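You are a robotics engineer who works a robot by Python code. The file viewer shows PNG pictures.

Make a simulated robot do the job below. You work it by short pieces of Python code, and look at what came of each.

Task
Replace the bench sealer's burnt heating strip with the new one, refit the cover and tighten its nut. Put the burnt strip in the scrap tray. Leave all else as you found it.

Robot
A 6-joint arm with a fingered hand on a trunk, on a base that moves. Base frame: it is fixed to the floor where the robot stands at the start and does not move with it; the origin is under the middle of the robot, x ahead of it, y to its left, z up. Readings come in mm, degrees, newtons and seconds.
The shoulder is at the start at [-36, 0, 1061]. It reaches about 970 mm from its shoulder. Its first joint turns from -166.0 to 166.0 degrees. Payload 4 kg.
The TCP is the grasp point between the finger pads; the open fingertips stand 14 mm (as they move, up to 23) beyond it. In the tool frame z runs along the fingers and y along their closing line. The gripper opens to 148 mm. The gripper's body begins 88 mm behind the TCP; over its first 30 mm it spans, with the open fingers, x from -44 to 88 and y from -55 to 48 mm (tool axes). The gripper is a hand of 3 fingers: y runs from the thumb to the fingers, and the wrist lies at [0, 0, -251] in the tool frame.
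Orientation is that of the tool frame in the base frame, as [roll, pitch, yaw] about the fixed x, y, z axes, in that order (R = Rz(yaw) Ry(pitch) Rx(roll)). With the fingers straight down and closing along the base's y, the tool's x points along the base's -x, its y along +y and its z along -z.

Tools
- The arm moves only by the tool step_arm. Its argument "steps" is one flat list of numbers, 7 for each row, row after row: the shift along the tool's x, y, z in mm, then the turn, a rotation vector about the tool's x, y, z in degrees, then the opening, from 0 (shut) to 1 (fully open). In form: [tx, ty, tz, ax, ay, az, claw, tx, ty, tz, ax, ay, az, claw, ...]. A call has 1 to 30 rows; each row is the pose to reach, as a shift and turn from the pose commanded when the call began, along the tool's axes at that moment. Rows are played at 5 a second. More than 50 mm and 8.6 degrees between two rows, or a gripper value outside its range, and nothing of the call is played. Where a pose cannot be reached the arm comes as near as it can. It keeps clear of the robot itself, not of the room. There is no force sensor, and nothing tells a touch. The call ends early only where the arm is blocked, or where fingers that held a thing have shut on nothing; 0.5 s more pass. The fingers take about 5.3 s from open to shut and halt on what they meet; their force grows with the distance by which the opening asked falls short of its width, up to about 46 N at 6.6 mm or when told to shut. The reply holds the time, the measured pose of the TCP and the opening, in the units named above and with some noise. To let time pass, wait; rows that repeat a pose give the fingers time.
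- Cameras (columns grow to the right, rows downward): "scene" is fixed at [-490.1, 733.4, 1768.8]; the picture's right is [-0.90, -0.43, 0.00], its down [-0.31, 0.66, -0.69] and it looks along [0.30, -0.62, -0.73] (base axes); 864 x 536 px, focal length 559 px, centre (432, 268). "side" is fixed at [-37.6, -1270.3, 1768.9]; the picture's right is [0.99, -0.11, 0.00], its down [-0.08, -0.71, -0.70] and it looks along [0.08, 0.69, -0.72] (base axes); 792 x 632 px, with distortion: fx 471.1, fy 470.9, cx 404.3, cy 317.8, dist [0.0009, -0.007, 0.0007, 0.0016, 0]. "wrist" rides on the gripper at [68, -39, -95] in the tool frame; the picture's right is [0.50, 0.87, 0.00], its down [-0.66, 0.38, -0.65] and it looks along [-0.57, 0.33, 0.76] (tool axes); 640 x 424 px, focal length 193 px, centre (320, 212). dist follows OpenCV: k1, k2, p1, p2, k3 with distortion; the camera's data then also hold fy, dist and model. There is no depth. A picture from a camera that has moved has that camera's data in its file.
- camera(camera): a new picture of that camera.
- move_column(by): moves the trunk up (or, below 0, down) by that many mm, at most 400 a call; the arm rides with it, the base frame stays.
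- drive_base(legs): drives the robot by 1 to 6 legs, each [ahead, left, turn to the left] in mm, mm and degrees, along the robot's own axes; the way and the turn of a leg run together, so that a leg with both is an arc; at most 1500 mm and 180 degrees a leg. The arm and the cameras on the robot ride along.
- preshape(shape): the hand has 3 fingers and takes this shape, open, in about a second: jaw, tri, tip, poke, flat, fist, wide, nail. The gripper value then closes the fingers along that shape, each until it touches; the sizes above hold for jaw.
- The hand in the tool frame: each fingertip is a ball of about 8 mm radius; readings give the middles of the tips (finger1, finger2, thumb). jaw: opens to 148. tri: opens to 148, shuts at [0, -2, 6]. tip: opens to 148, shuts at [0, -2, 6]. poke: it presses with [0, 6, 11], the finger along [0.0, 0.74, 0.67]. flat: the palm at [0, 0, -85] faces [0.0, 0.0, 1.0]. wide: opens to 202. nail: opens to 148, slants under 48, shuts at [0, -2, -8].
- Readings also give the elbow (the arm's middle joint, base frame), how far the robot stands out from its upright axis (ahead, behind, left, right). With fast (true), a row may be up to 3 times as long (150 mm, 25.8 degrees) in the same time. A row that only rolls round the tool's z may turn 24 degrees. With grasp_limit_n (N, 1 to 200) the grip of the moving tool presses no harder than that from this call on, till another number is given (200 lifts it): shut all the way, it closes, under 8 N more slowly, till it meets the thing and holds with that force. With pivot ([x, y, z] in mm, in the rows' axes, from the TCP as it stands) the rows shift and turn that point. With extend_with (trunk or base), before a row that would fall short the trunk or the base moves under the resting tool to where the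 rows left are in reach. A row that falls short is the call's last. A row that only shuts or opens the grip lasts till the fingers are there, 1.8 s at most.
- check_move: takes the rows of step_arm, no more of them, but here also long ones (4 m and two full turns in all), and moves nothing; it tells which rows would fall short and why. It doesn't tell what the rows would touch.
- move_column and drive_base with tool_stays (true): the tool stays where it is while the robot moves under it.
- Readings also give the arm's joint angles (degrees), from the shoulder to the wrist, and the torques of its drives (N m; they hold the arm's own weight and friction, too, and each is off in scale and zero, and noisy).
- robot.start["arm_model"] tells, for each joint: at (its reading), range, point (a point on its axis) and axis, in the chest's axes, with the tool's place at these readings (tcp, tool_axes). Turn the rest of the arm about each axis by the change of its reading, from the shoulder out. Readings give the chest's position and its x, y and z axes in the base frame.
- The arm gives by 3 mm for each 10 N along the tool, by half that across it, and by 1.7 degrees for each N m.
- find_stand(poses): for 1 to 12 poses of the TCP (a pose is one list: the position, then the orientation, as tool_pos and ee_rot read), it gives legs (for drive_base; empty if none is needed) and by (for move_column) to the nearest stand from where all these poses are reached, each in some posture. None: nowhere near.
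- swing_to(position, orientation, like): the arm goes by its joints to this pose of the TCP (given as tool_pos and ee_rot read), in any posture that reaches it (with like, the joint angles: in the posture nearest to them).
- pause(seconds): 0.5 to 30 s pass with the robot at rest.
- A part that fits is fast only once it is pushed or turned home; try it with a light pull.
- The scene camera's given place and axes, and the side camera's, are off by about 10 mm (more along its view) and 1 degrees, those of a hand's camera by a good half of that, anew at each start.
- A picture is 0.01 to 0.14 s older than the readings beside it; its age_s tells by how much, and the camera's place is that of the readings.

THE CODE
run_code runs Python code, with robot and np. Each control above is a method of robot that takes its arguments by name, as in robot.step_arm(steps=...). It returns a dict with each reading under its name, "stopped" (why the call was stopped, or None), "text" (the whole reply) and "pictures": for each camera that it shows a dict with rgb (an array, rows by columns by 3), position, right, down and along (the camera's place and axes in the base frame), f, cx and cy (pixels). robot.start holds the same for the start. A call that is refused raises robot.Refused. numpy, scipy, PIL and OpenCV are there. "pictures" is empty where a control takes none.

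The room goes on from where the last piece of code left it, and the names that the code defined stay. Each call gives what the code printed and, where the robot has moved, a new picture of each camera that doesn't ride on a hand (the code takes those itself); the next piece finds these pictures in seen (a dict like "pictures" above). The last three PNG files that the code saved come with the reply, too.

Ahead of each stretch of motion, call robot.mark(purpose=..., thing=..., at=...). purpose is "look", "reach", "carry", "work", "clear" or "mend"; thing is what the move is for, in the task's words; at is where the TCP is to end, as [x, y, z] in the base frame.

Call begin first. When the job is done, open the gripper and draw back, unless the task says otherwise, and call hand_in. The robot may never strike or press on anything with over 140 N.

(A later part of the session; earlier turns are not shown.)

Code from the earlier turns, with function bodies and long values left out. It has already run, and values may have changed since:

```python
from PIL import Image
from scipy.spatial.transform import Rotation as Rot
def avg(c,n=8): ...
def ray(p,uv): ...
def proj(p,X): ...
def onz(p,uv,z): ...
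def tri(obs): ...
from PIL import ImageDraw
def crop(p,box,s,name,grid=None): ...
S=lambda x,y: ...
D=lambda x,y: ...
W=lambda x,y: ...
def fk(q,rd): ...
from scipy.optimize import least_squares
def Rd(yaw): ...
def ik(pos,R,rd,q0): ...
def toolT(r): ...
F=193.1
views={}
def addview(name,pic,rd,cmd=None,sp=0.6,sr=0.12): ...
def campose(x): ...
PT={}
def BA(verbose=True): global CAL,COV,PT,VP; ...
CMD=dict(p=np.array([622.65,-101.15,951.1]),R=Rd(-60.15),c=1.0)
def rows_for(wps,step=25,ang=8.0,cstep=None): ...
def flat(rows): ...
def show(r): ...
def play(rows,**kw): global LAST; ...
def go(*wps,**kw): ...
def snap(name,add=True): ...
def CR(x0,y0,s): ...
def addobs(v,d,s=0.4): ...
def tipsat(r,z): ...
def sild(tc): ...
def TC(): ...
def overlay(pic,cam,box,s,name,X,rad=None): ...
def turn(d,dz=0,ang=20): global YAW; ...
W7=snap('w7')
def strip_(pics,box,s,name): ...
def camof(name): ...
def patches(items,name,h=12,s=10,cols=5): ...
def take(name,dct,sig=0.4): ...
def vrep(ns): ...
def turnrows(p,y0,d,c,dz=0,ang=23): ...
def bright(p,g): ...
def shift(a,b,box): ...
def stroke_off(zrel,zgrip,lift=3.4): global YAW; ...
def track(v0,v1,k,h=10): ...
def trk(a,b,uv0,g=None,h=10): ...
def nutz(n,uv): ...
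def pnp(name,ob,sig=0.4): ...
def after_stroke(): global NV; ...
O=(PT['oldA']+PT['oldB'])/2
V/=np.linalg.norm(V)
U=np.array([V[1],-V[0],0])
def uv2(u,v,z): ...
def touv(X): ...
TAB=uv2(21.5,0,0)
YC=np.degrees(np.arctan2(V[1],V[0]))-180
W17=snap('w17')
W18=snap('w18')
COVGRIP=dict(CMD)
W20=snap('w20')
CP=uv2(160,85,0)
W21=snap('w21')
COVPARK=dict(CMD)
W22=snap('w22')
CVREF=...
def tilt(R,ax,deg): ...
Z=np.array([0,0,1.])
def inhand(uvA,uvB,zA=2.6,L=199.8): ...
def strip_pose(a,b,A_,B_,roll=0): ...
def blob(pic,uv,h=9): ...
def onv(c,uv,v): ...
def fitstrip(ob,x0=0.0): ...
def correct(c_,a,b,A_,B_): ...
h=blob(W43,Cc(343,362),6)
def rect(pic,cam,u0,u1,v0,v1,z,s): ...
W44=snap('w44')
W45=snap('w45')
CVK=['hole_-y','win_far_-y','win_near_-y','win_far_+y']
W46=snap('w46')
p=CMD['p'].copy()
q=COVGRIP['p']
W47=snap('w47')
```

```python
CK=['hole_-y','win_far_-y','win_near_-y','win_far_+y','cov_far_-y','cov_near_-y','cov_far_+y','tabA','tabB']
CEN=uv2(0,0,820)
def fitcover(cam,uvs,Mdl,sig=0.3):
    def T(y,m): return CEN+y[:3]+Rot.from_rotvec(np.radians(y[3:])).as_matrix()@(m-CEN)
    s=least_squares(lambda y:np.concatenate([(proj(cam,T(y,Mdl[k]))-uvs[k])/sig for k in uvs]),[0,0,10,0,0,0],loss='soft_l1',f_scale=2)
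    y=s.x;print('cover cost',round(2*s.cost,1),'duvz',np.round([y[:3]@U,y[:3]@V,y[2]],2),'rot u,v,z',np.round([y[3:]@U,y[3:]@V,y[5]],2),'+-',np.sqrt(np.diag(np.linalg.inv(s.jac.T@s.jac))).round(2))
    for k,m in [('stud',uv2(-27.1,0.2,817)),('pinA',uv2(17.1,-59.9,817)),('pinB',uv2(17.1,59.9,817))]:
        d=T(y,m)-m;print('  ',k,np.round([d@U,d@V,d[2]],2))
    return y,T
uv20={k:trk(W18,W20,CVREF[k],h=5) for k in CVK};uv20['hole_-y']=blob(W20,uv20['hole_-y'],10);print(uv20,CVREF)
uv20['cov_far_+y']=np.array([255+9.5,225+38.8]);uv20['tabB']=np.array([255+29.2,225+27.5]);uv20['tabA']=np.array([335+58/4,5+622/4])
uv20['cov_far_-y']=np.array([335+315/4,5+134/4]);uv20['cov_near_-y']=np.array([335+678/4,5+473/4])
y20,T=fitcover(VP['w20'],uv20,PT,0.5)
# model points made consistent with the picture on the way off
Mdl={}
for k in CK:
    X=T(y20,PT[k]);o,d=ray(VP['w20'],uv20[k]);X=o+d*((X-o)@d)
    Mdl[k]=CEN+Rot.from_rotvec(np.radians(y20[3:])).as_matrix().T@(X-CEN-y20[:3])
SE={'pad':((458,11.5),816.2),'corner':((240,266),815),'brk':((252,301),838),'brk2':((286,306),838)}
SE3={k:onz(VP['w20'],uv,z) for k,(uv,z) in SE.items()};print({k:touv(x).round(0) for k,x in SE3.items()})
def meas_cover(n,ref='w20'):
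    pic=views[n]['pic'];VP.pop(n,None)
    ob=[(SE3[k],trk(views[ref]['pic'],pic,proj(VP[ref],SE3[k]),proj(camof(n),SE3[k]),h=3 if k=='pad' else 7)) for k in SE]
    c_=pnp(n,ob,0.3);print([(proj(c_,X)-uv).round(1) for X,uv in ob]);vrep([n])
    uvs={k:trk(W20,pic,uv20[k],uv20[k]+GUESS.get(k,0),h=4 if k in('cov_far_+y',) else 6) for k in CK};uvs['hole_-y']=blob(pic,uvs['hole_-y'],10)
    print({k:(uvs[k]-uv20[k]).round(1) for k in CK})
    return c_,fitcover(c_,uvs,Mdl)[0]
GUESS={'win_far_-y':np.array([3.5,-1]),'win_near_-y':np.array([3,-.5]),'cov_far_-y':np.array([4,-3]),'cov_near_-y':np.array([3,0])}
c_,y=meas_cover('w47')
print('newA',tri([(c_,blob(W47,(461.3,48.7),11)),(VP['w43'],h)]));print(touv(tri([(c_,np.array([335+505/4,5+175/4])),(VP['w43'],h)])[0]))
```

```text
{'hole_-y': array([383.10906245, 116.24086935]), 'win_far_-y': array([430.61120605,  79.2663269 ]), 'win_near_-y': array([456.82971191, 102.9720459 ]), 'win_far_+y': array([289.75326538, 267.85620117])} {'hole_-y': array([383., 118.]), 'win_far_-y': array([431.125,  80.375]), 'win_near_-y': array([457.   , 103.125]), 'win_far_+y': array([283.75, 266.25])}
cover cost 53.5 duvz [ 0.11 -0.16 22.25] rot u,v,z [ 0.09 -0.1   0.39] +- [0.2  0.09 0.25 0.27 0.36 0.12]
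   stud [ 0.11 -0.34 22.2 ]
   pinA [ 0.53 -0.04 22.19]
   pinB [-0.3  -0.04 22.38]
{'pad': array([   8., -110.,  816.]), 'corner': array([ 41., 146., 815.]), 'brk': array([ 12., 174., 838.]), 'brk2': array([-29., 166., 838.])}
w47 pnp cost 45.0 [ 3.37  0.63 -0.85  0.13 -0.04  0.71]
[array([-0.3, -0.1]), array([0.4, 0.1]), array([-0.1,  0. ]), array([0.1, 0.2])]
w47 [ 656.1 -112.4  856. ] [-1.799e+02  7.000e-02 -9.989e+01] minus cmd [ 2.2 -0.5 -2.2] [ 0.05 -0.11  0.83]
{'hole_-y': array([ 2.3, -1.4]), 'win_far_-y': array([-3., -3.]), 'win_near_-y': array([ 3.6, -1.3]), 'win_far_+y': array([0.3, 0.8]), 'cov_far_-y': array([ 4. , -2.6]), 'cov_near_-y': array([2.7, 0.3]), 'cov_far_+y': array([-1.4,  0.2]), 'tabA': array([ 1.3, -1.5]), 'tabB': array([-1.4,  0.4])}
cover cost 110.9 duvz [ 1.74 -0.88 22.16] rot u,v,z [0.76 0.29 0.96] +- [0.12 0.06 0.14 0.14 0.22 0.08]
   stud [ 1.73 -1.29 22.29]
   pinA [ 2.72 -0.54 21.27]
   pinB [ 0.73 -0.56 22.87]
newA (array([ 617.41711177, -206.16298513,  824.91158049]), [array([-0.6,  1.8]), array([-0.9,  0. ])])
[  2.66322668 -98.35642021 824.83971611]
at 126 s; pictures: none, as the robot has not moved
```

```python
from scipy.ndimage import map_coordinates, gaussian_filter1d
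def prof(img,uv,t,n,R,T=3):
    s=np.arange(-R,R+.01,.1);a=np.arange(-T,T+.01,.5)
    P=uv-.5+s[:,None,None]*n+a[None,:,None]*t
    v=np.stack([map_coordinates(img[...,k].astype(float),[P[...,1],P[...,0]],order=1).mean(1) for k in range(3)],1)
    return gaussian_filter1d(v,6,axis=0,order=1)
def edge_meas(pic0,pic1,segs,f0,f1,srch=4,sp=6):
    out=[]
    for X0,X1 in segs:
        m=max(1,int(np.linalg.norm(f0(X0)-f0(X1))/sp))
        for t_ in (np.arange(m)+.5)/m:
            X=X0+(X1-X0)*t_;e=(X1-X0)*1e-3;u0=f0(X);u1=f1(X);t0=f0(X+e)-u0;t0/=np.linalg.norm(t0);t1=f1(X+e)-u1;t1/=np.linalg.norm(t1)
            n0=np.array([-t0[1],t0[0]]);n1=np.array([-t1[1],t1[0]])
            if min(u0.min(),u1.min())<6 or max(u0[0],u1[0])>632: continue
            a=prof(pic0['rgb'],u0,t0,n0,2.5);b=prof(pic1['rgb'],u1,t1,n1,2.5+srch)
            sc=np.array([(a*b[i:i+len(a)]).sum()/np.sqrt((a*a).sum()*max((b[i:i+len(a)]**2).sum(),.3*(a*a).sum())) for i in range(len(b)-len(a)+1)]);i=sc.argmax()
            if sc[i]>.7 and 0<i<len(sc)-1: out.append((X,u1+n1*(i*.1-srch),n1))
    return out
def S3(u0,v0,u1,v1,z0,z1=None): return (uv2(u0,v0,z0),uv2(u1,v1,z0 if z1 is None else z1))
zc=820.0
CSEG=[S3(9.1,-79,9.1,-20,zc),S3(-9.1,-79,-9.1,-8,zc),S3(-7,-81.8,7,-81.8,zc),S3(25.7,-84,25.7,-45,zc),S3(-38.3,-84,-38.3,-15,zc),S3(12,-87.2,23,-87.2,zc),S3(-12,-87.2,-35,-87.2,zc),
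 S3(9.1,56,9.1,78,zc),S3(25.7,55,25.7,82,zc),S3(22,87,2,87,zc),S3(-38.3,35,-38.3,75,zc),S3(24.3,-37,24.3,-10,838.3),S3(24.3,15,24.3,37,838.3)]
def drawsegs(pic,f,segs,name,box=(160,0,600,340),s=3):
    im=Image.fromarray(pic['rgb']).crop(box);im=im.resize((im.width*s,im.height*s),Image.LANCZOS);d=ImageDraw.Draw(im)
    for fs,sg,col in zip(f,segs,['red','lime']):
        for a,b in sg: d.line([tuple((fs(a)-box[:2])*s),tuple((fs(b)-box[:2])*s)],fill=col)
    im.save(name)
Tc=lambda y,m:CEN+y[:3]+Rot.from_rotvec(np.radians(y[3:])).as_matrix()@(m-CEN)
def cover_edges(pic0,cam0,y0,pic1,cam1,y1,segs=None):
    for srch in (5,2):
        M_=edge_meas(pic0,pic1,segs or CSEG,lambda X:proj(cam0,Tc(y0,X)),lambda X:proj(cam1,Tc(y1,X)),srch)
        s=least_squares(lambda y:np.array([(proj(cam1,Tc(y,X))-q)@n for X,q,n in M_])/.25,y1,loss='cauchy',f_scale=2);y1=s.x
    print('cover edges',len(M_),'med',np.median(np.abs(s.fun*.25)).round(2),'duvz',np.round([y1[:3]@U,y1[:3]@V,y1[2]],2),'rot u,v,z',np.round([y1[3:]@U,y1[3:]@V,y1[5]],2),'+-',np.sqrt(np.diag(np.linalg.inv(s.jac.T@s.jac))).round(2))
    print('  ',{k:np.round([(Tc(y1,m)-m)@U,(Tc(y1,m)-m)@V,(Tc(y1,m)-m)[2]],2) for k,m in [('stud',uv2(-27.1,0.2,817)),('pinA',uv2(17.1,-59.9,817)),('pinB',uv2(17.1,59.9,817))]})
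    return y1
uv20['win_far_+y']=np.array([284.3,265.7])
y20,_=fitcover(VP['w20'],uv20,PT,0.5)
y18=cover_edges(W20,VP['w20'],y20,W18,VP['w18'],np.zeros(6))
y17=cover_edges(W20,VP['w20'],y20,W17,VP['w17'],np.zeros(6))
bk=lambda uv,u:(lambda o,d:o+d*(u-(o-O)@U)/(d@U))(*ray(VP['w20'],uv))
bz=lambda uv,z:onz(VP['w20'],uv,z)
SSEG=[(bz((362,10),770),bz((272,190),770)),(bz((556,34),815),bz((488,100),815)),(bz((240,266),815),bz((259,270),815)),(bz((241,263),800),bz((246,249),800)),
(bk((262,268),15),bk((250,298),15)),(bz((456.5,12.5),816.2),bz((452.5,17.5),816.2)),(bz((459,12),816.2),bz((461.5,15),816.2))]
drawsegs(W20,[lambda X:proj(VP['w20'],Tc(y20,X)),lambda X:proj(VP['w20'],X)],[CSEG,SSEG],'a.png')
strip_([W20,W47],(220,235,310,380),7,'b.png')
```

```text
cover cost 11.5 duvz [ 0.37 -0.12 22.01] rot u,v,z [-0.26 -0.46  0.29] +- [0.17 0.08 0.22 0.24 0.36 0.11]
   stud [ 0.39 -0.27 21.79]
   pinA [ 0.7  -0.05 22.42]
   pinB [ 0.08 -0.05 21.87]
cover edges 112 med 0.1 duvz [-0.5  -0.36  0.34] rot u,v,z [ 0.2   0.15 -0.07] +- [0.08 0.04 0.12 0.1  0.1  0.05]
   {'stud': array([-0.5 , -0.32,  0.41]), 'pinA': array([-0.57, -0.37,  0.1 ]), 'pinB': array([-0.43, -0.37,  0.51])}
cover edges 103 med 0.1 duvz [ 0.22  0.1  -0.25] rot u,v,z [ 0.38  1.32 -0.21] +- [0.09 0.05 0.16 0.12 0.14 0.05]
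   {'stud': array([0.16, 0.22, 0.38]), 'pinA': array([-0.08,  0.06, -1.03]), 'pinB': array([ 0.38,  0.05, -0.25])}
at 126 s; pictures: a.png, b.png
```

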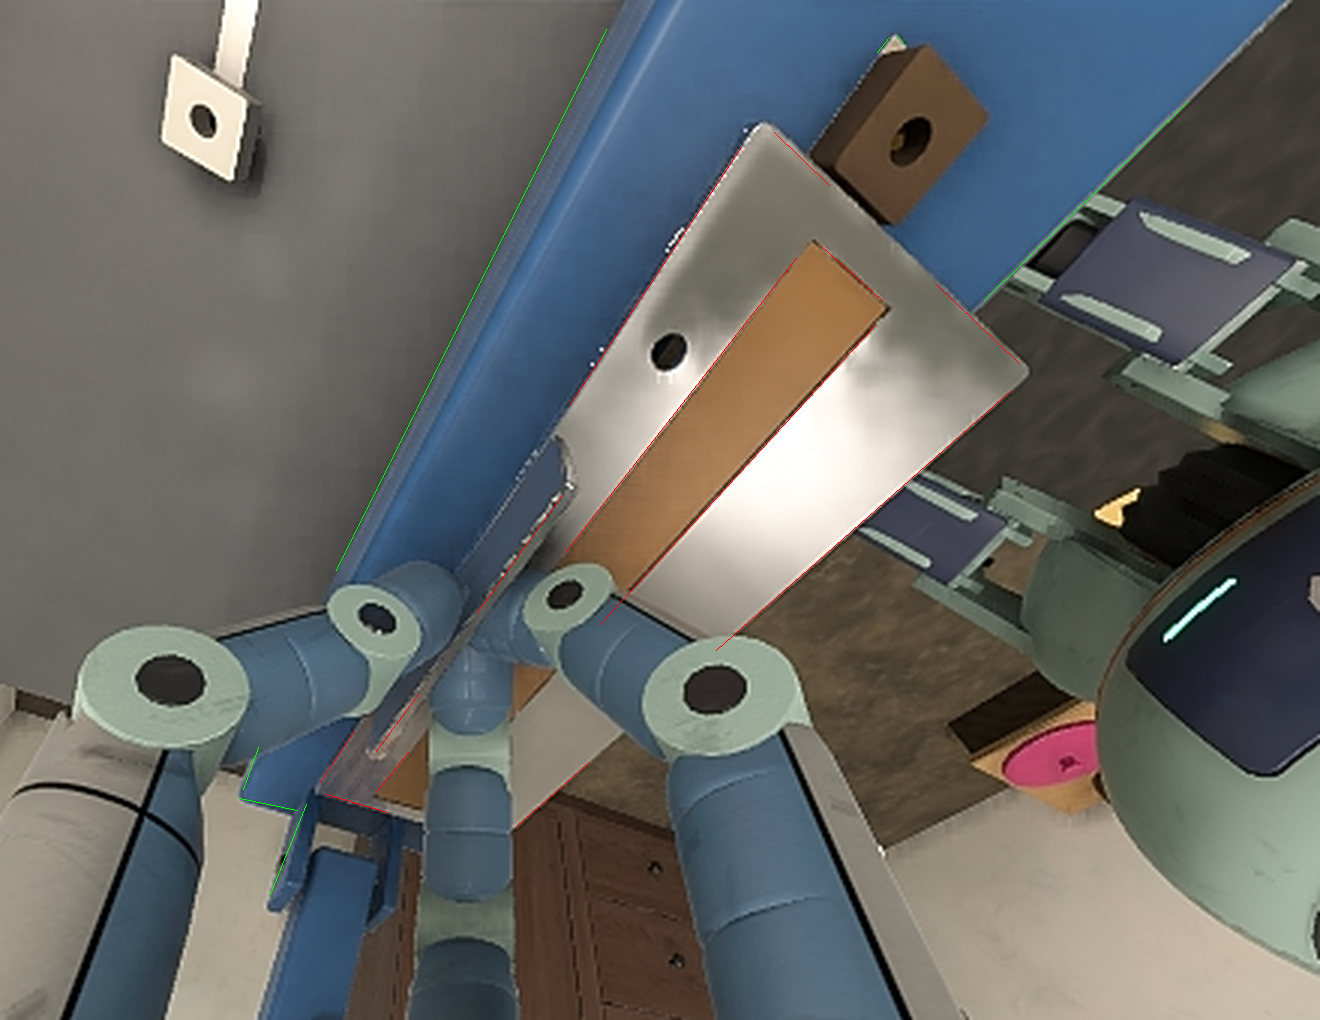

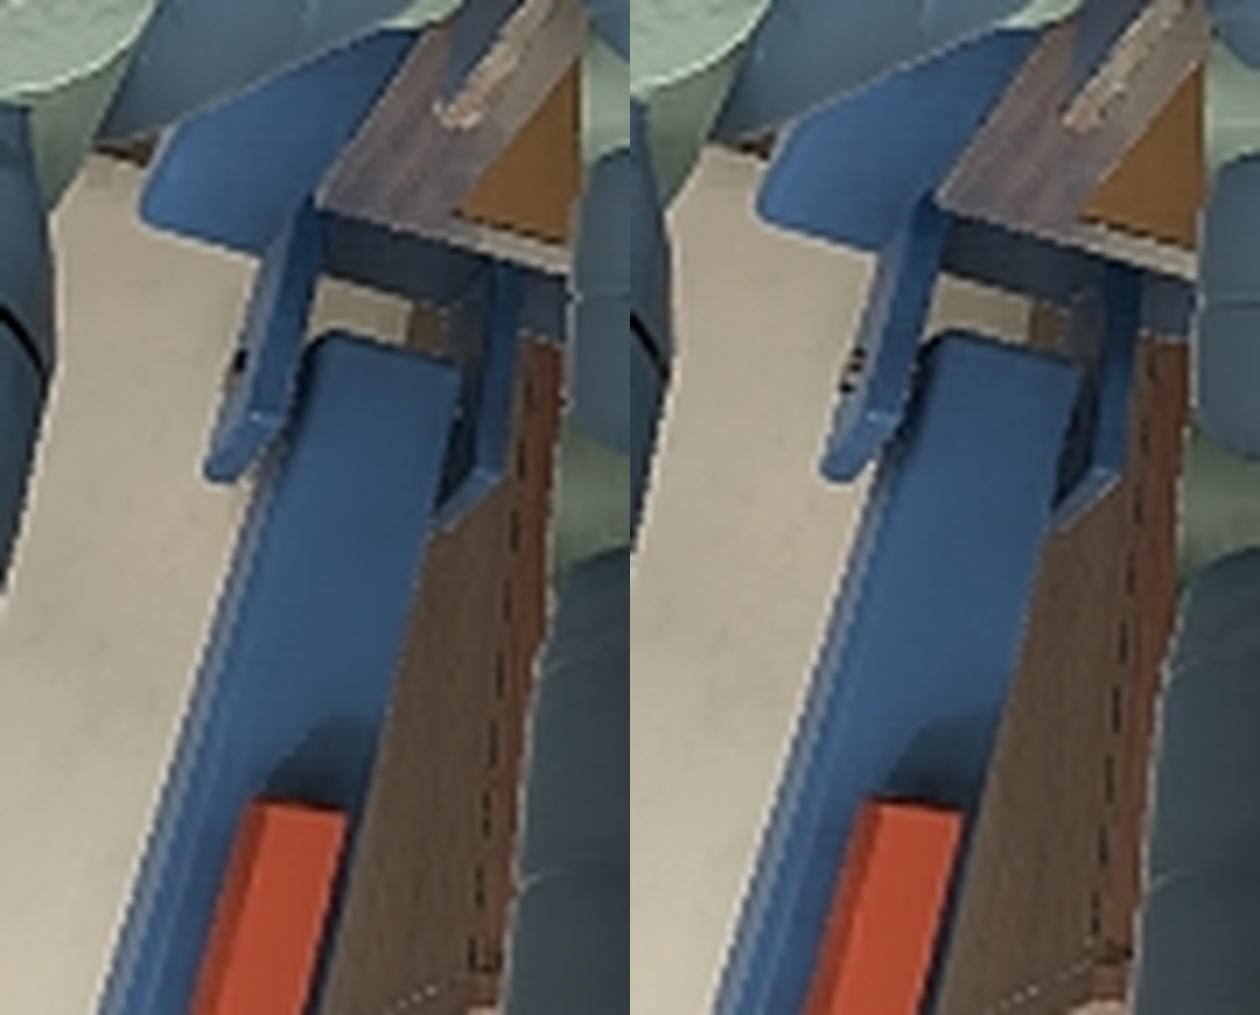

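```python
CSEG[1]=S3(-9.1,-79,-9.1,-22,zc);CSEG[4]=S3(-38.3,-84,-38.3,-24,zc);CSEG[0]=S3(9.1,-79,9.1,-23,zc)
Lc=CR(220,235,7)
SSEG+=[(bk(Lc(250,470),11),bk(Lc(105,1000),11)),(bk(Lc(425,560),-11),bk(Lc(325,1000),-11)),(bk(Lc(330,332),9),bk(Lc(455,366),-9)),(bk(Lc(262,800),6),bk(Lc(345,811),-6))]
def hand_edges(ref,name,segs,pri=(.6,.08)):
    v=views[name];cp,cR=CAL;y=np.zeros(6)
    def mk(y):
        Rt=Rot.from_rotvec(np.radians(y[3:])).as_matrix()@v['R'];R_=Rt@cR
        return dict(position=v['p']+y[:3]+Rt@cp,right=R_[:,0],down=R_[:,1],along=R_[:,2],f=F,cx=320.,cy=212.,rgb=v['pic']['rgb'],tp=v['p']+y[:3],tR=Rt)
    for srch in (5,2):
        c1=mk(y);M_=edge_meas(views[ref]['pic'],v['pic'],segs,lambda X:proj(VP[ref],X),lambda X:proj(c1,X),srch)
        def f(y):
            c2=mk(y);return np.r_[y/([pri[0]]*3+[pri[1]]*3),np.array([(proj(c2,X)-q)@n for X,q,n in M_])/.25]
        s=least_squares(f,y,loss='soft_l1',f_scale=2);y=s.x
    VP[name]=mk(y);print('hand edges',len(M_),'med',np.median(np.abs(s.fun[6:]*.25)).round(2),'max',np.abs(s.fun[6:]*.25).max().round(2),y.round(2),'+-',np.sqrt(np.diag(np.linalg.inv(s.jac.T@s.jac))).round(2));vrep([name]);return VP[name]
c_=hand_edges('w20','w47',SSEG)
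y47=cover_edges(W20,VP['w20'],y20,W47,c_,y20.copy())
print(touv(tri([(c_,np.array([335+505/4,5+175/4])),(VP['w43'],h)])[0]))
```

```text
hand edges 87 med 0.09 max 0.52 [ 1.25  0.32  0.12 -0.11  0.13 -0.01] +- [0.06 0.1  0.07 0.04 0.05 0.03]
w47 [ 654.  -112.7  857. ] [ 179.98   -0.2  -100.61] minus cmd [ 0.1 -0.8 -1.2] [-0.19  0.06  0.11]
cover edges 110 med 0.08 duvz [-0.08 -1.28 22.73] rot u,v,z [-0.02  0.02 -0.01] +- [0.08 0.04 0.11 0.09 0.09 0.05]
   {'stud': array([-0.08, -1.27, 22.74]), 'pinA': array([-0.09, -1.28, 22.75]), 'pinB': array([-0.07, -1.28, 22.7 ])}
[ 4.95729499e-01 -9.90144088e+01  8.28012945e+02]
at 126 s; pictures: none, as the robot has not moved
```

```python
go(dict(p=CMD['p']+1.35*V+0.15*U+[0,0,-6],R=tilt(CMD['R'],Z,-0.1),step=3))
W48=snap('w48')
c_=hand_edges('w20','w48',SSEG)
y48=cover_edges(W20,VP['w20'],y20,W48,c_,y47+np.r_[1.3*V+[0,0,-6],0,0,0])
```

```text
t 127.3 stopped None pos [655.0, -112.7, 851.8] cmd [ 654.4 -110.5  852.2] rot [-179.9, 0.0, -100.6] cmd [-180.     0.  -100.8] w 3.5
  q [-8.1, 19.8, 0.0, 116.4, -2.8, 33.9, -159.3] tau [-0.38, -17.23, -0.37, -6.07, -0.14, -0.02, 0.1] tips [[4.6, 4.2, 3.4], [-3.5, 4.4, 4.4], [-0.1, -8.8, 5.8]] trunk [-213.0, 104.0]
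w48 [ 655.  -112.7  851.8] [ 654.4 -112.1  851.8] [-1.7991e+02 -7.0000e-02 -1.0068e+02] [-179.9, 0.0, -100.6]
hand edges 84 med 0.09 max 0.89 [ 0.22  1.26 -0.67 -0.29  0.13  0.01] +- [0.06 0.1  0.07 0.04 0.05 0.03]
w48 [ 654.9 -111.1  851.1] [-179.98   -0.34 -100.63] minus cmd [ 0.6 -0.6 -1.1] [-0.34  0.04  0.19]
cover edges 109 med 0.09 duvz [ 0.56  0.44 16.84] rot u,v,z [-0.17 -0.07 -0.07] +- [0.08 0.04 0.13 0.09 0.1  0.05]
   {'stud': array([ 0.57,  0.46, 16.81]), 'pinA': array([ 0.49,  0.41, 17.03]), 'pinB': array([ 0.64,  0.41, 16.69])}
at 127 s; pictures: scene, side
```

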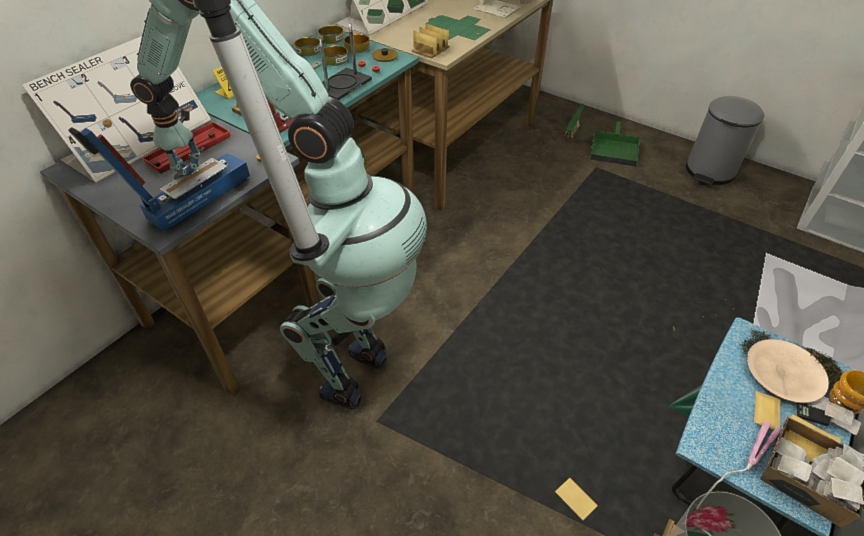

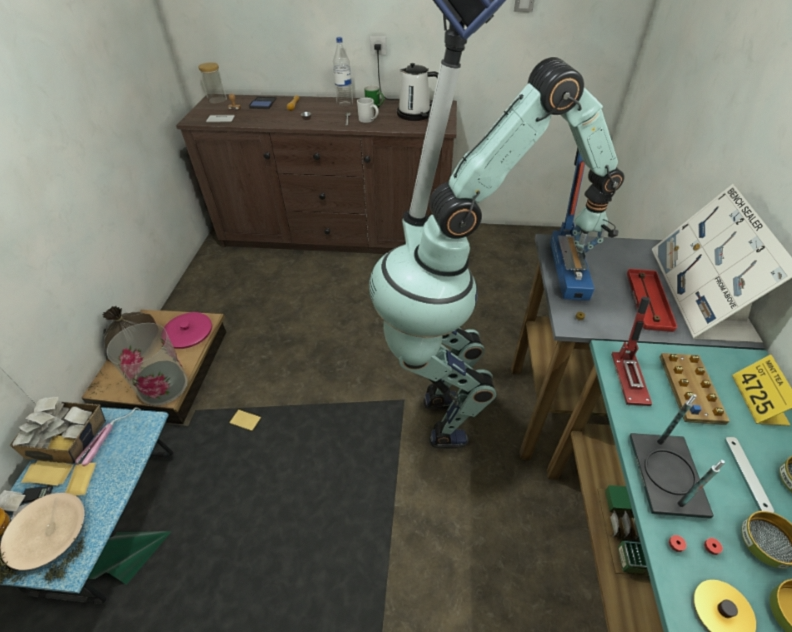

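```python
p=CMD['p']-0.5*U-0.4*V
go(dict(p=p+[0,0,-1]),dict(p=p+[0,0,-9],step=2))
W49=snap('w49')
c_=hand_edges('w20','w49',SSEG)
y49=cover_edges(W20,VP['w20'],y20,W49,c_,y48+np.r_[-.4*V-.5*U+[0,0,-9],0,0,0])
crop(W49,(160,0,560,320),3,'a.png',20)
```

```text
t 128.5 stopped None pos [654.9, -111.1, 843.1] cmd [ 653.8 -110.8  843.2] rot [-179.9, 0.0, -100.6] cmd [-180.     0.  -100.8] w 3.5
  q [-8.1, 20.8, 0.0, 116.7, -2.9, 32.7, -159.2] tau [-0.66, -17.6, -0.38, -5.74, -0.17, 0.03, 0.13] tips [[4.6, 4.2, 3.4], [-3.5, 4.4, 4.4], [-0.1, -8.8, 5.8]] trunk [-213.0, 104.0]
w49 [ 654.9 -111.1  843.1] [ 653.6 -111.   841.7] [-1.7996e+02 -1.3000e-01 -1.0061e+02] [-179.9, 0.0, -100.6]
hand edges 79 med 0.1 max 1.01 [ 0.05 -0.65  0.17 -0.25  0.18  0.01] +- [0.06 0.36 0.09 0.05 0.06 0.03]
w49 [ 654.3 -111.7  842.6] [ 179.94   -0.34 -100.6 ] minus cmd [ 0.5 -0.8 -0.6] [-0.33  0.12  0.22]
cover edges 109 med 0.09 duvz [ 0.   -0.27  8.26] rot u,v,z [-0.18 -0.01 -0.01] +- [0.12 0.04 0.2  0.1  0.12 0.06]
   {'stud': array([ 0.  , -0.27,  8.26]), 'pinA': array([-0.01, -0.28,  8.46]), 'pinB': array([ 0.01, -0.28,  8.07])}
at 129 s; pictures: scene, side, a.png
```

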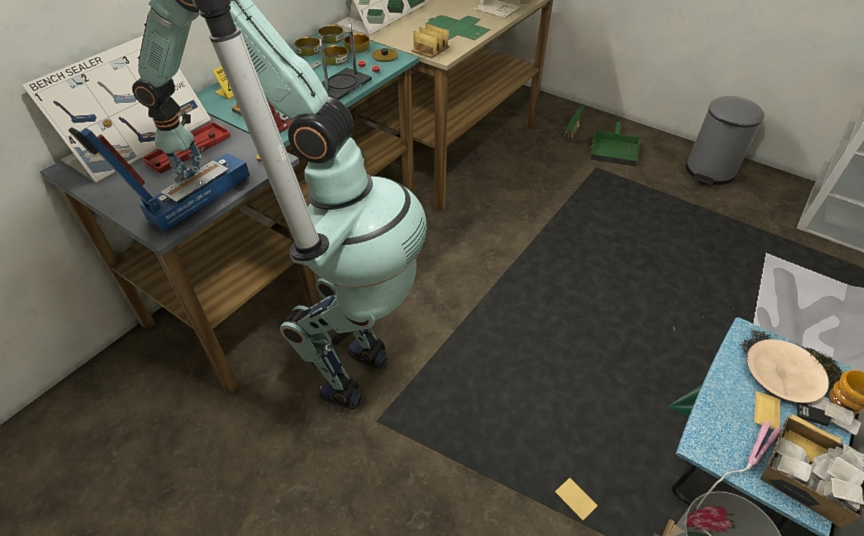

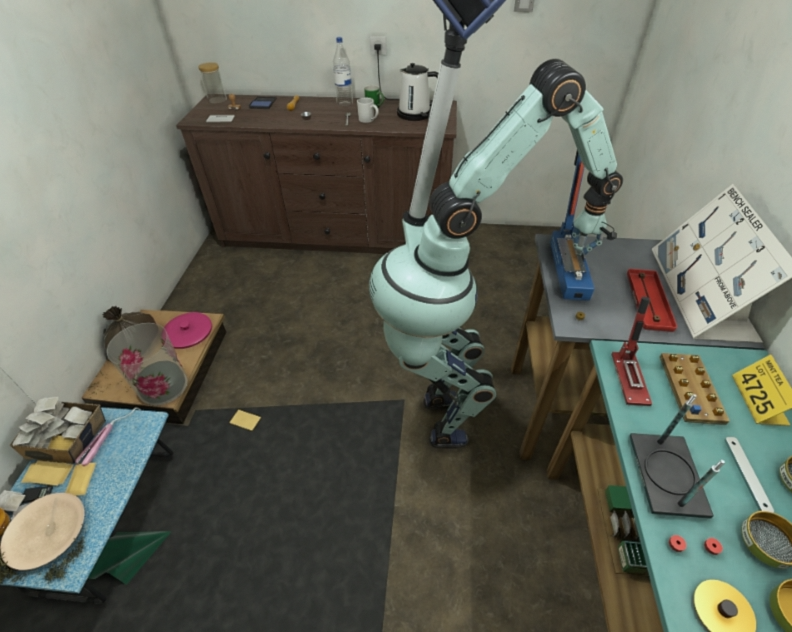

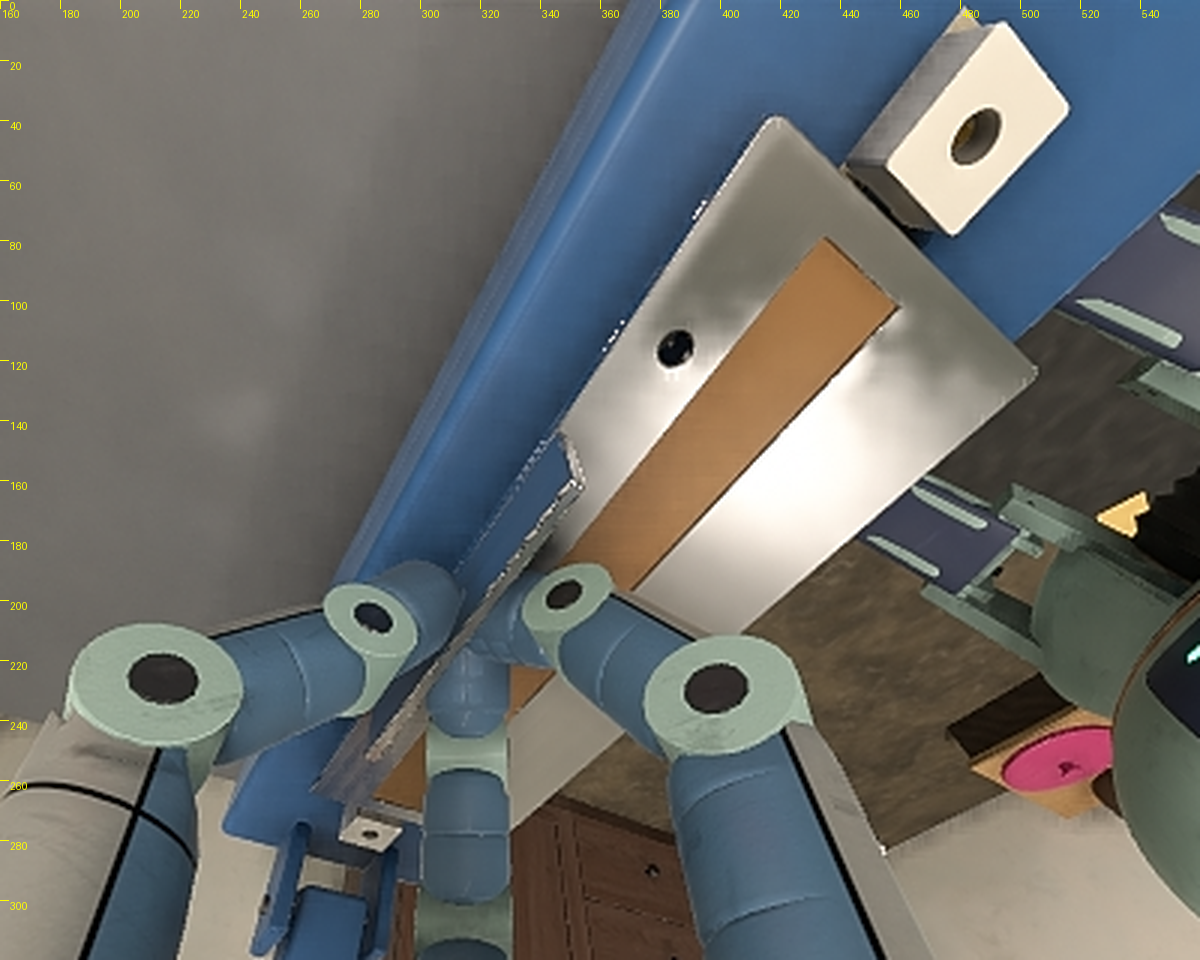

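```python
go(dict(p=CMD['p']+0.15*V+[0,0,-9.8],step=2))
W50=snap('w50')
c_=hand_edges('w18','w50',SSEG)
y50=cover_edges(W18,VP['w18'],y18,W50,c_,np.zeros(6))
crop(W50,(160,0,560,320),3,'a.png',20)
```

```text
t 129.7 stopped None pos [655.0, -111.6, 833.6] cmd [ 653.8 -110.7  833.4] rot [180.0, 0.0, -100.6] cmd [-180.     0.  -100.8] w 3.6
  q [-8.1, 21.9, 0.0, 116.7, -2.9, 31.5, -159.1] tau [-0.31, -15.88, -0.28, -5.2, -0.06, 0.05, 0.06] tips [[4.6, 4.2, 3.4], [-3.5, 4.4, 4.4], [-0.1, -8.8, 5.8]] trunk [-213.0, 104.0]
w50 [ 655.  -111.6  833.6] [ 653.6 -111.5  833.1] [-1.7999e+02 -1.0000e-02 -1.0064e+02] [180.0, 0.0, -100.6]
hand edges 94 med 0.1 max 1.0 [ 0.05  0.07 -0.07 -0.18  0.06  0.04] +- [0.05 0.28 0.06 0.03 0.05 0.03]
w50 [ 654.4 -111.5  833.3] [ 179.98   -0.19 -100.58] minus cmd [ 0.5 -0.8 -0.1] [-0.18  0.05  0.24]
cover edges 112 med 0.09 duvz [-0.11 -0.05 -0.38] rot u,v,z [ 0.27  1.38 -0.07] +- [0.08 0.04 0.12 0.09 0.1  0.05]
   {'stud': array([-0.17, -0.  ,  0.28]), 'pinA': array([-0.26, -0.05, -1.08]), 'pinB': array([-0.11, -0.06, -0.5 ])}
at 130 s; pictures: scene, side, a.png
```

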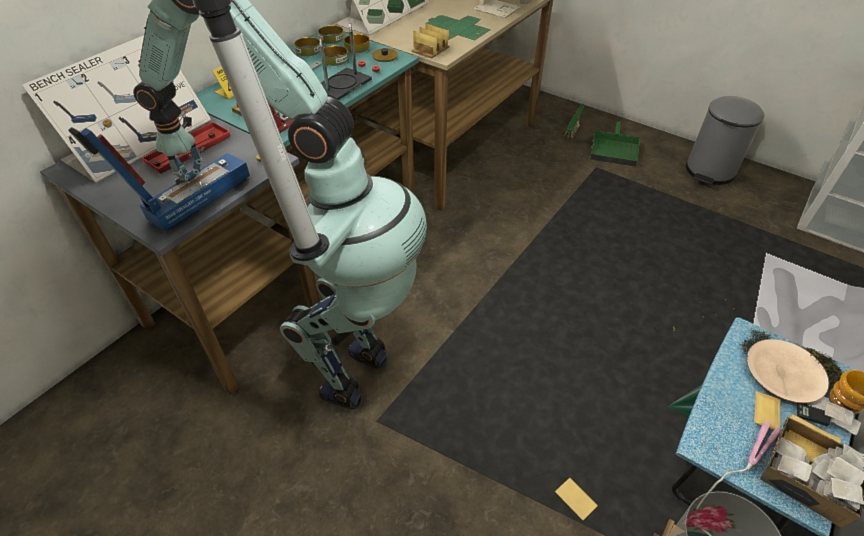

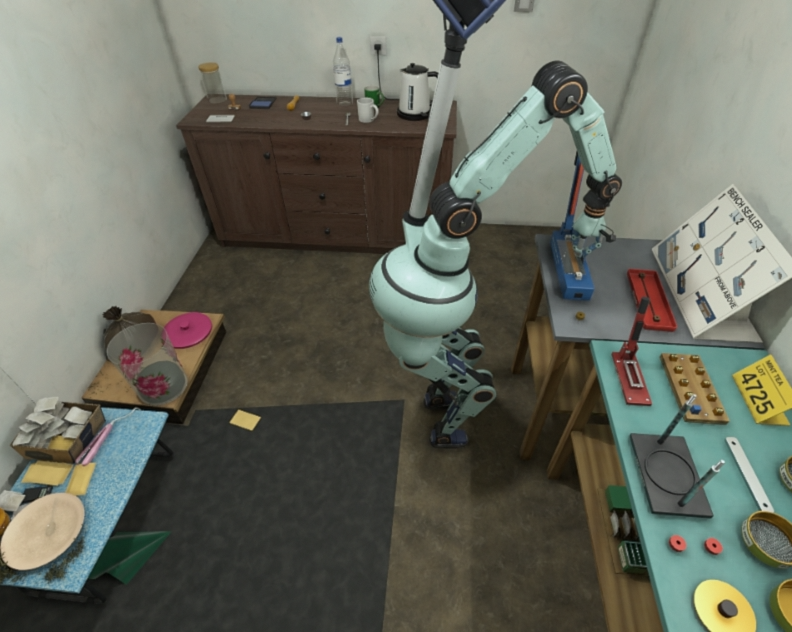

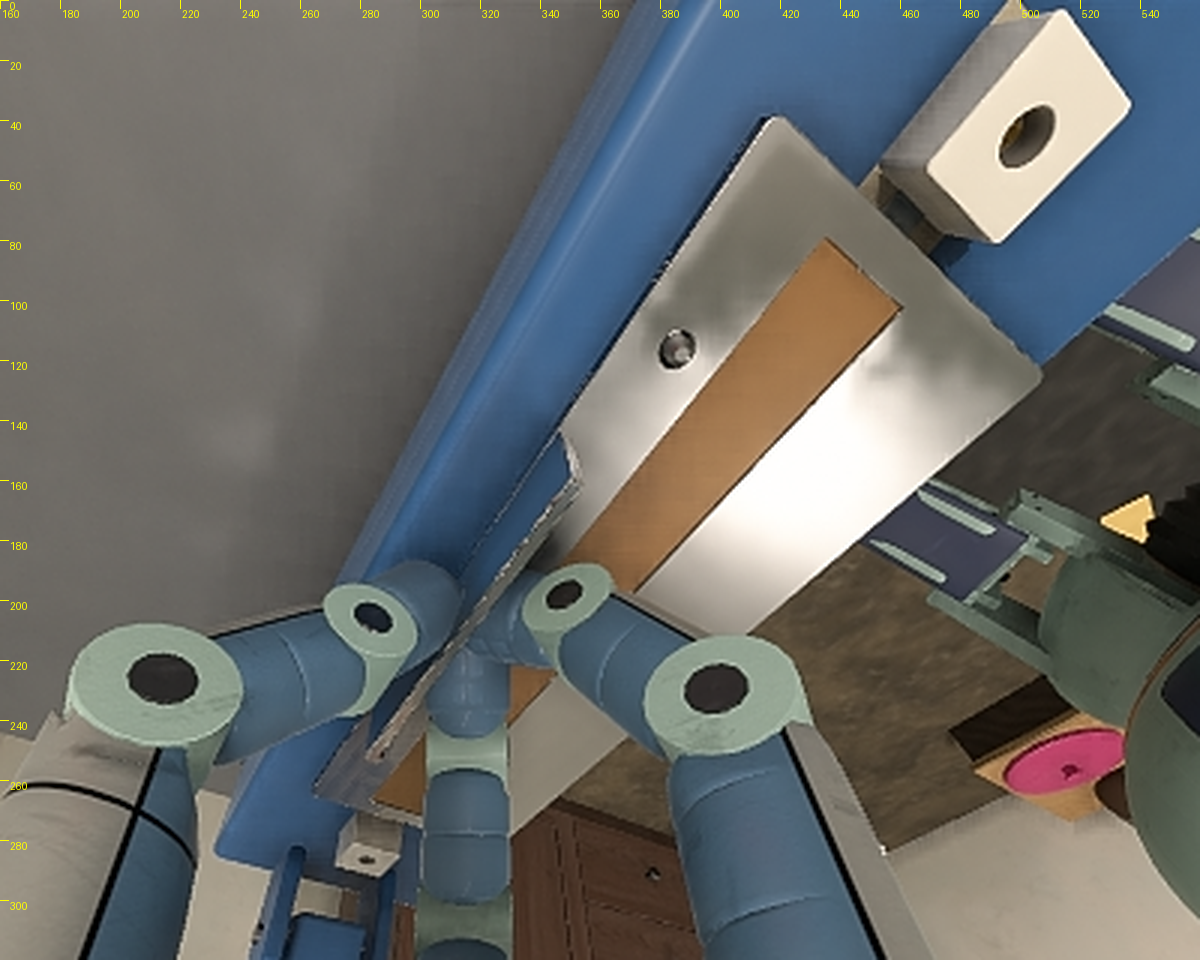

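```python
robot.mark(purpose='clear',thing='cover',at=list((TAB+[0,0,860]).round(0)))
p=CMD['p'].copy()
go(dict(p=p+[0,0,1.0],w=6),dict(w=24),dict(p=np.r_[p[:2],858],step=12,w=30))
W51=snap('w51')
c_=hand_edges('w20','w51',SSEG)
y51=cover_edges(W17,VP['w17'],y17,W51,c_,y17.copy())
crop(W51,(160,0,560,320),3,'a.png',20)
robot.mark(purpose='reach',thing='cover nut',at=[588,-330,775])
GNUT=PT['nutP']-[1.4,-0.3,0];GNUT[2]=0;print(PT['nutP'])
go(dict(p=np.r_[p[:2],872]+[-8,-25,0],yaw=YC-5,step=30,w=33),dict(p=GNUT+[8,30,868],yaw=-129,step=35,w=44),dict(p=GNUT+[0,0,840],yaw=-134,step=30),dict(p=GNUT+[0,0,798],step=22))
W52=snap('w52')
crop(W52,(280,150,350,230),12,'b.png',5)
c_=camof('w52');hb=blob(W52,proj(c_,PT['nutP']),7);print(hb,onz(c_,hb,776.2)-c_['tp'])
```

```text
t 131.6 stopped None pos [653.9, -112.4, 857.8] cmd [ 653.8 -110.7  858. ] rot [180.0, 0.0, -100.6] cmd [-180.     0.  -100.8] w 30.7
  q [-8.1, 19.0, 0.0, 116.4, -2.7, 34.7, -159.3] tau [-0.59, -17.45, -0.37, -5.93, -0.11, 0.13, 0.09] tips [[20.4, 11.8, 6.1], [-20.1, 12.1, 5.8], [0.1, -22.8, 5.9]] trunk [-213.0, 104.0]
w51 [ 653.9 -112.4  857.8] [ 653.5 -111.9  855.9] [-1.7992e+02 -8.0000e-02 -1.0064e+02] [180.0, 0.0, -100.6]
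hand edges 82 med 0.08 max 0.33 [ 0.48  0.81 -0.23 -0.15  0.12 -0.01] +- [0.06 0.1  0.07 0.04 0.05 0.03]
w51 [ 654.2 -111.3  856.6] [ 179.95   -0.21 -100.63] minus cmd [ 0.3 -0.6 -1.4] [-0.2   0.09  0.19]
cover edges 97 med 0.08 duvz [ 0.21  0.42 -0.09] rot u,v,z [ 0.22  1.41 -0.11] +- [0.09 0.05 0.16 0.12 0.12 0.05]
   {'stud': array([0.14, 0.48, 0.57]), 'pinA': array([ 0.02,  0.4 , -0.74]), 'pinB': array([ 0.24,  0.4 , -0.29])}
[ 588.24305736 -329.7702382   776.18568719]
t 134.1 stopped None pos [586.2, -331.3, 797.8] cmd [ 586.8 -329.5  798. ] rot [-179.9, -0.1, -133.8] cmd [-180.    0. -134.] w 41.9
  q [23.2, 24.0, 0.0, 124.3, 9.8, 22.7, -168.4] tau [1.0, -16.88, -0.38, -4.56, -0.18, 0.03, 0.09] tips [[26.1, 14.3, 6.7], [-25.7, 14.5, 6.2], [-0.5, -29.5, 6.1]] trunk [-213.0, 104.0]
w52 [ 586.2 -331.3  797.8] [ 588.  -330.6  797.2] [-1.7982e+02 -8.0000e-02 -1.3376e+02] [-179.9, -0.1, -133.8]
[313.62008285 193.97609865] [  0.87877081   0.03331417 -21.29031666]
at 134 s; pictures: scene, side, a.png, b.png
```

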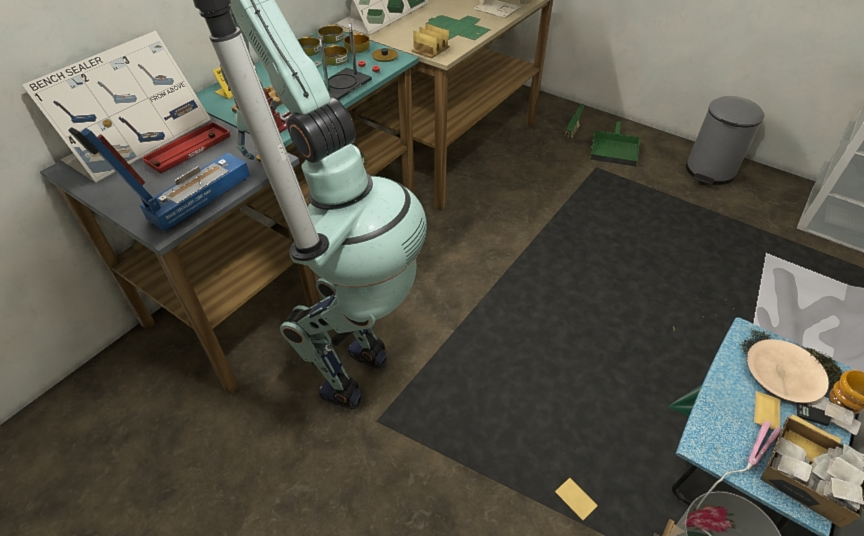

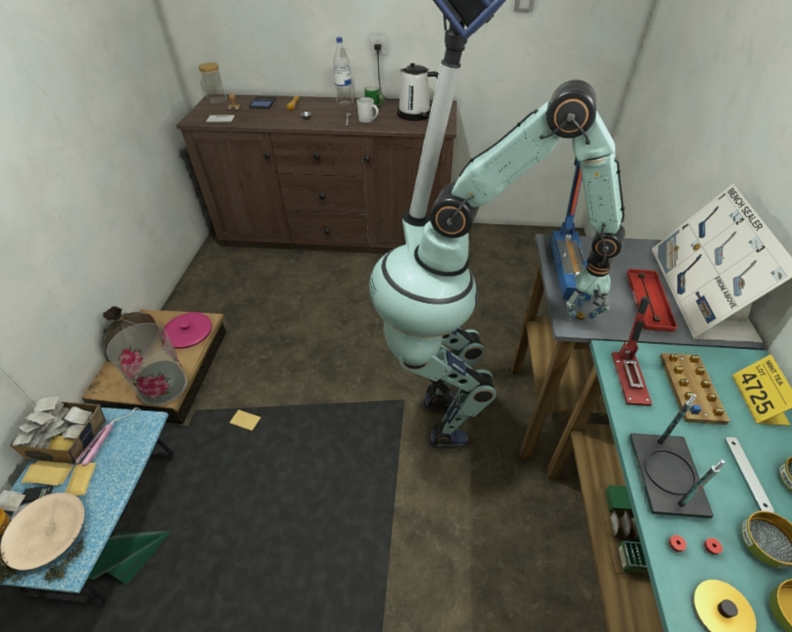

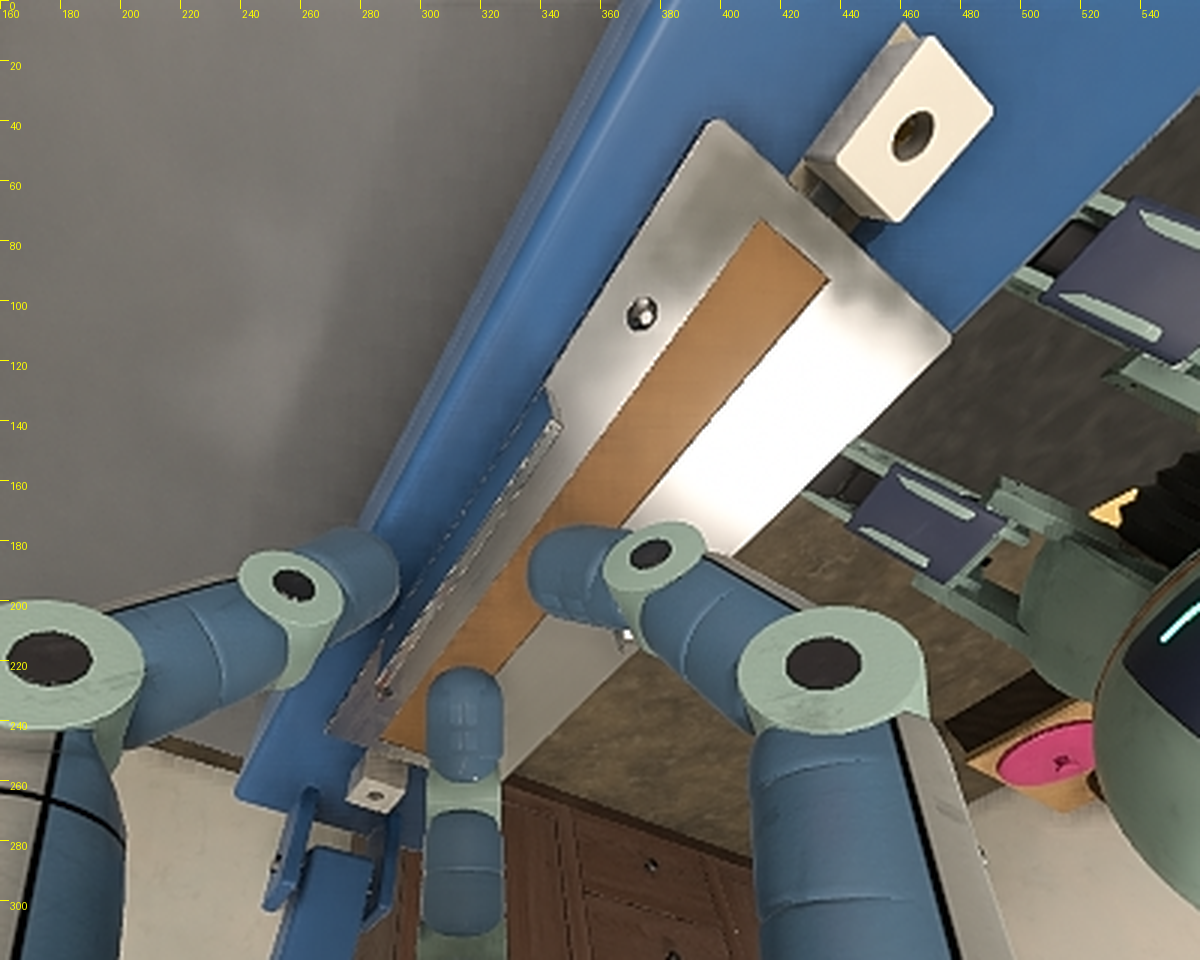

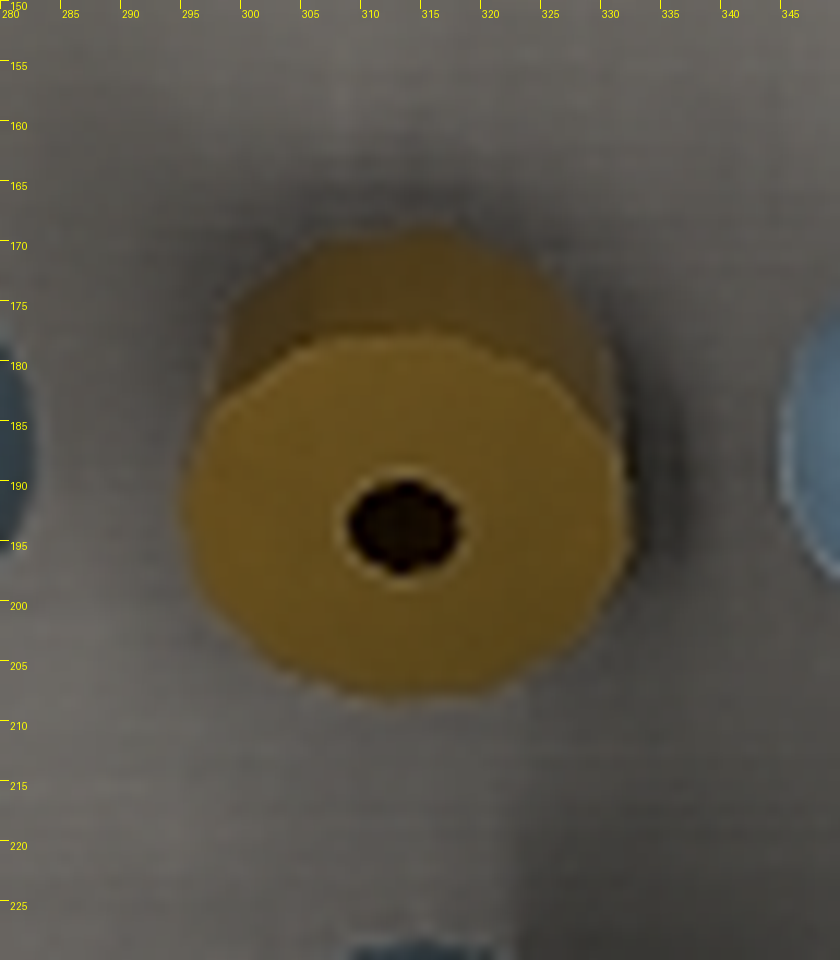

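```python
p=CMD['p']+[0.6,0,0]
go(dict(p=np.r_[p[:2],782],yaw=-135,step=10),dict(p=np.r_[p[:2],775.6],step=7),dict(w=0),grasp_limit_n=20)
W53=snap('w53',False)
robot.mark(purpose='carry',thing='cover nut',at=[606.6,-104,839])
ST=np.array([605.2,-102.8,0])
go(dict(p=np.r_[p[:2],783],step=8),dict(p=np.r_[p[:2],845],yaw=-134,step=25),dict(p=np.r_[p[:2],870]+[2,25,0],yaw=-130,step=35),dict(p=ST+[-2,-15,870],yaw=-94,step=35),dict(p=ST+[0,0,860],yaw=-91,step=20),dict(p=ST+[0,0,852],step=8))
W54=snap('w54')
crop(W54,(160,0,560,320),3,'a.png',20)
strip_([W7,W53,W54],(288,175,342,240),9,'c.png')
```

```text
t 136.5 stopped None pos [586.9, -331.5, 774.1] cmd [ 587.4 -329.5  775.6] rot [-180.0, -0.1, -135.0] cmd [-180.    0. -135.] w 20.2
  q [23.0, 27.4, 0.0, 123.8, 11.0, 19.8, -168.2] tau [0.82, -17.6, -0.4, -3.72, -0.07, 0.01, 0.07] tips [[16.3, 8.0, 6.3], [-14.7, 10.5, 5.2], [0.2, -17.7, 4.8]] trunk [-213.0, 104.0]
t 139.8 stopped None pos [605.5, -103.5, 850.7] cmd [ 605.2 -102.8  852. ] rot [-179.6, -0.2, -90.9] cmd [-180.    0.  -91.] w 20.8
  q [-10.3, 15.1, 0.0, 125.8, -4.1, 29.1, -165.6] tau [-0.65, -15.13, -0.45, -5.53, -0.04, 0.0, 0.07] tips [[15.1, 8.4, 5.5], [-16.4, 9.4, 4.8], [0.2, -17.7, 4.8]] trunk [-213.0, 104.0]
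w54 [ 605.5 -103.5  850.7] [ 604.7 -103.   850. ] [-179.7   -0.2  -91. ] [-179.6, -0.2, -90.9]
at 140 s; pictures: scene, side, a.png, c.png
```

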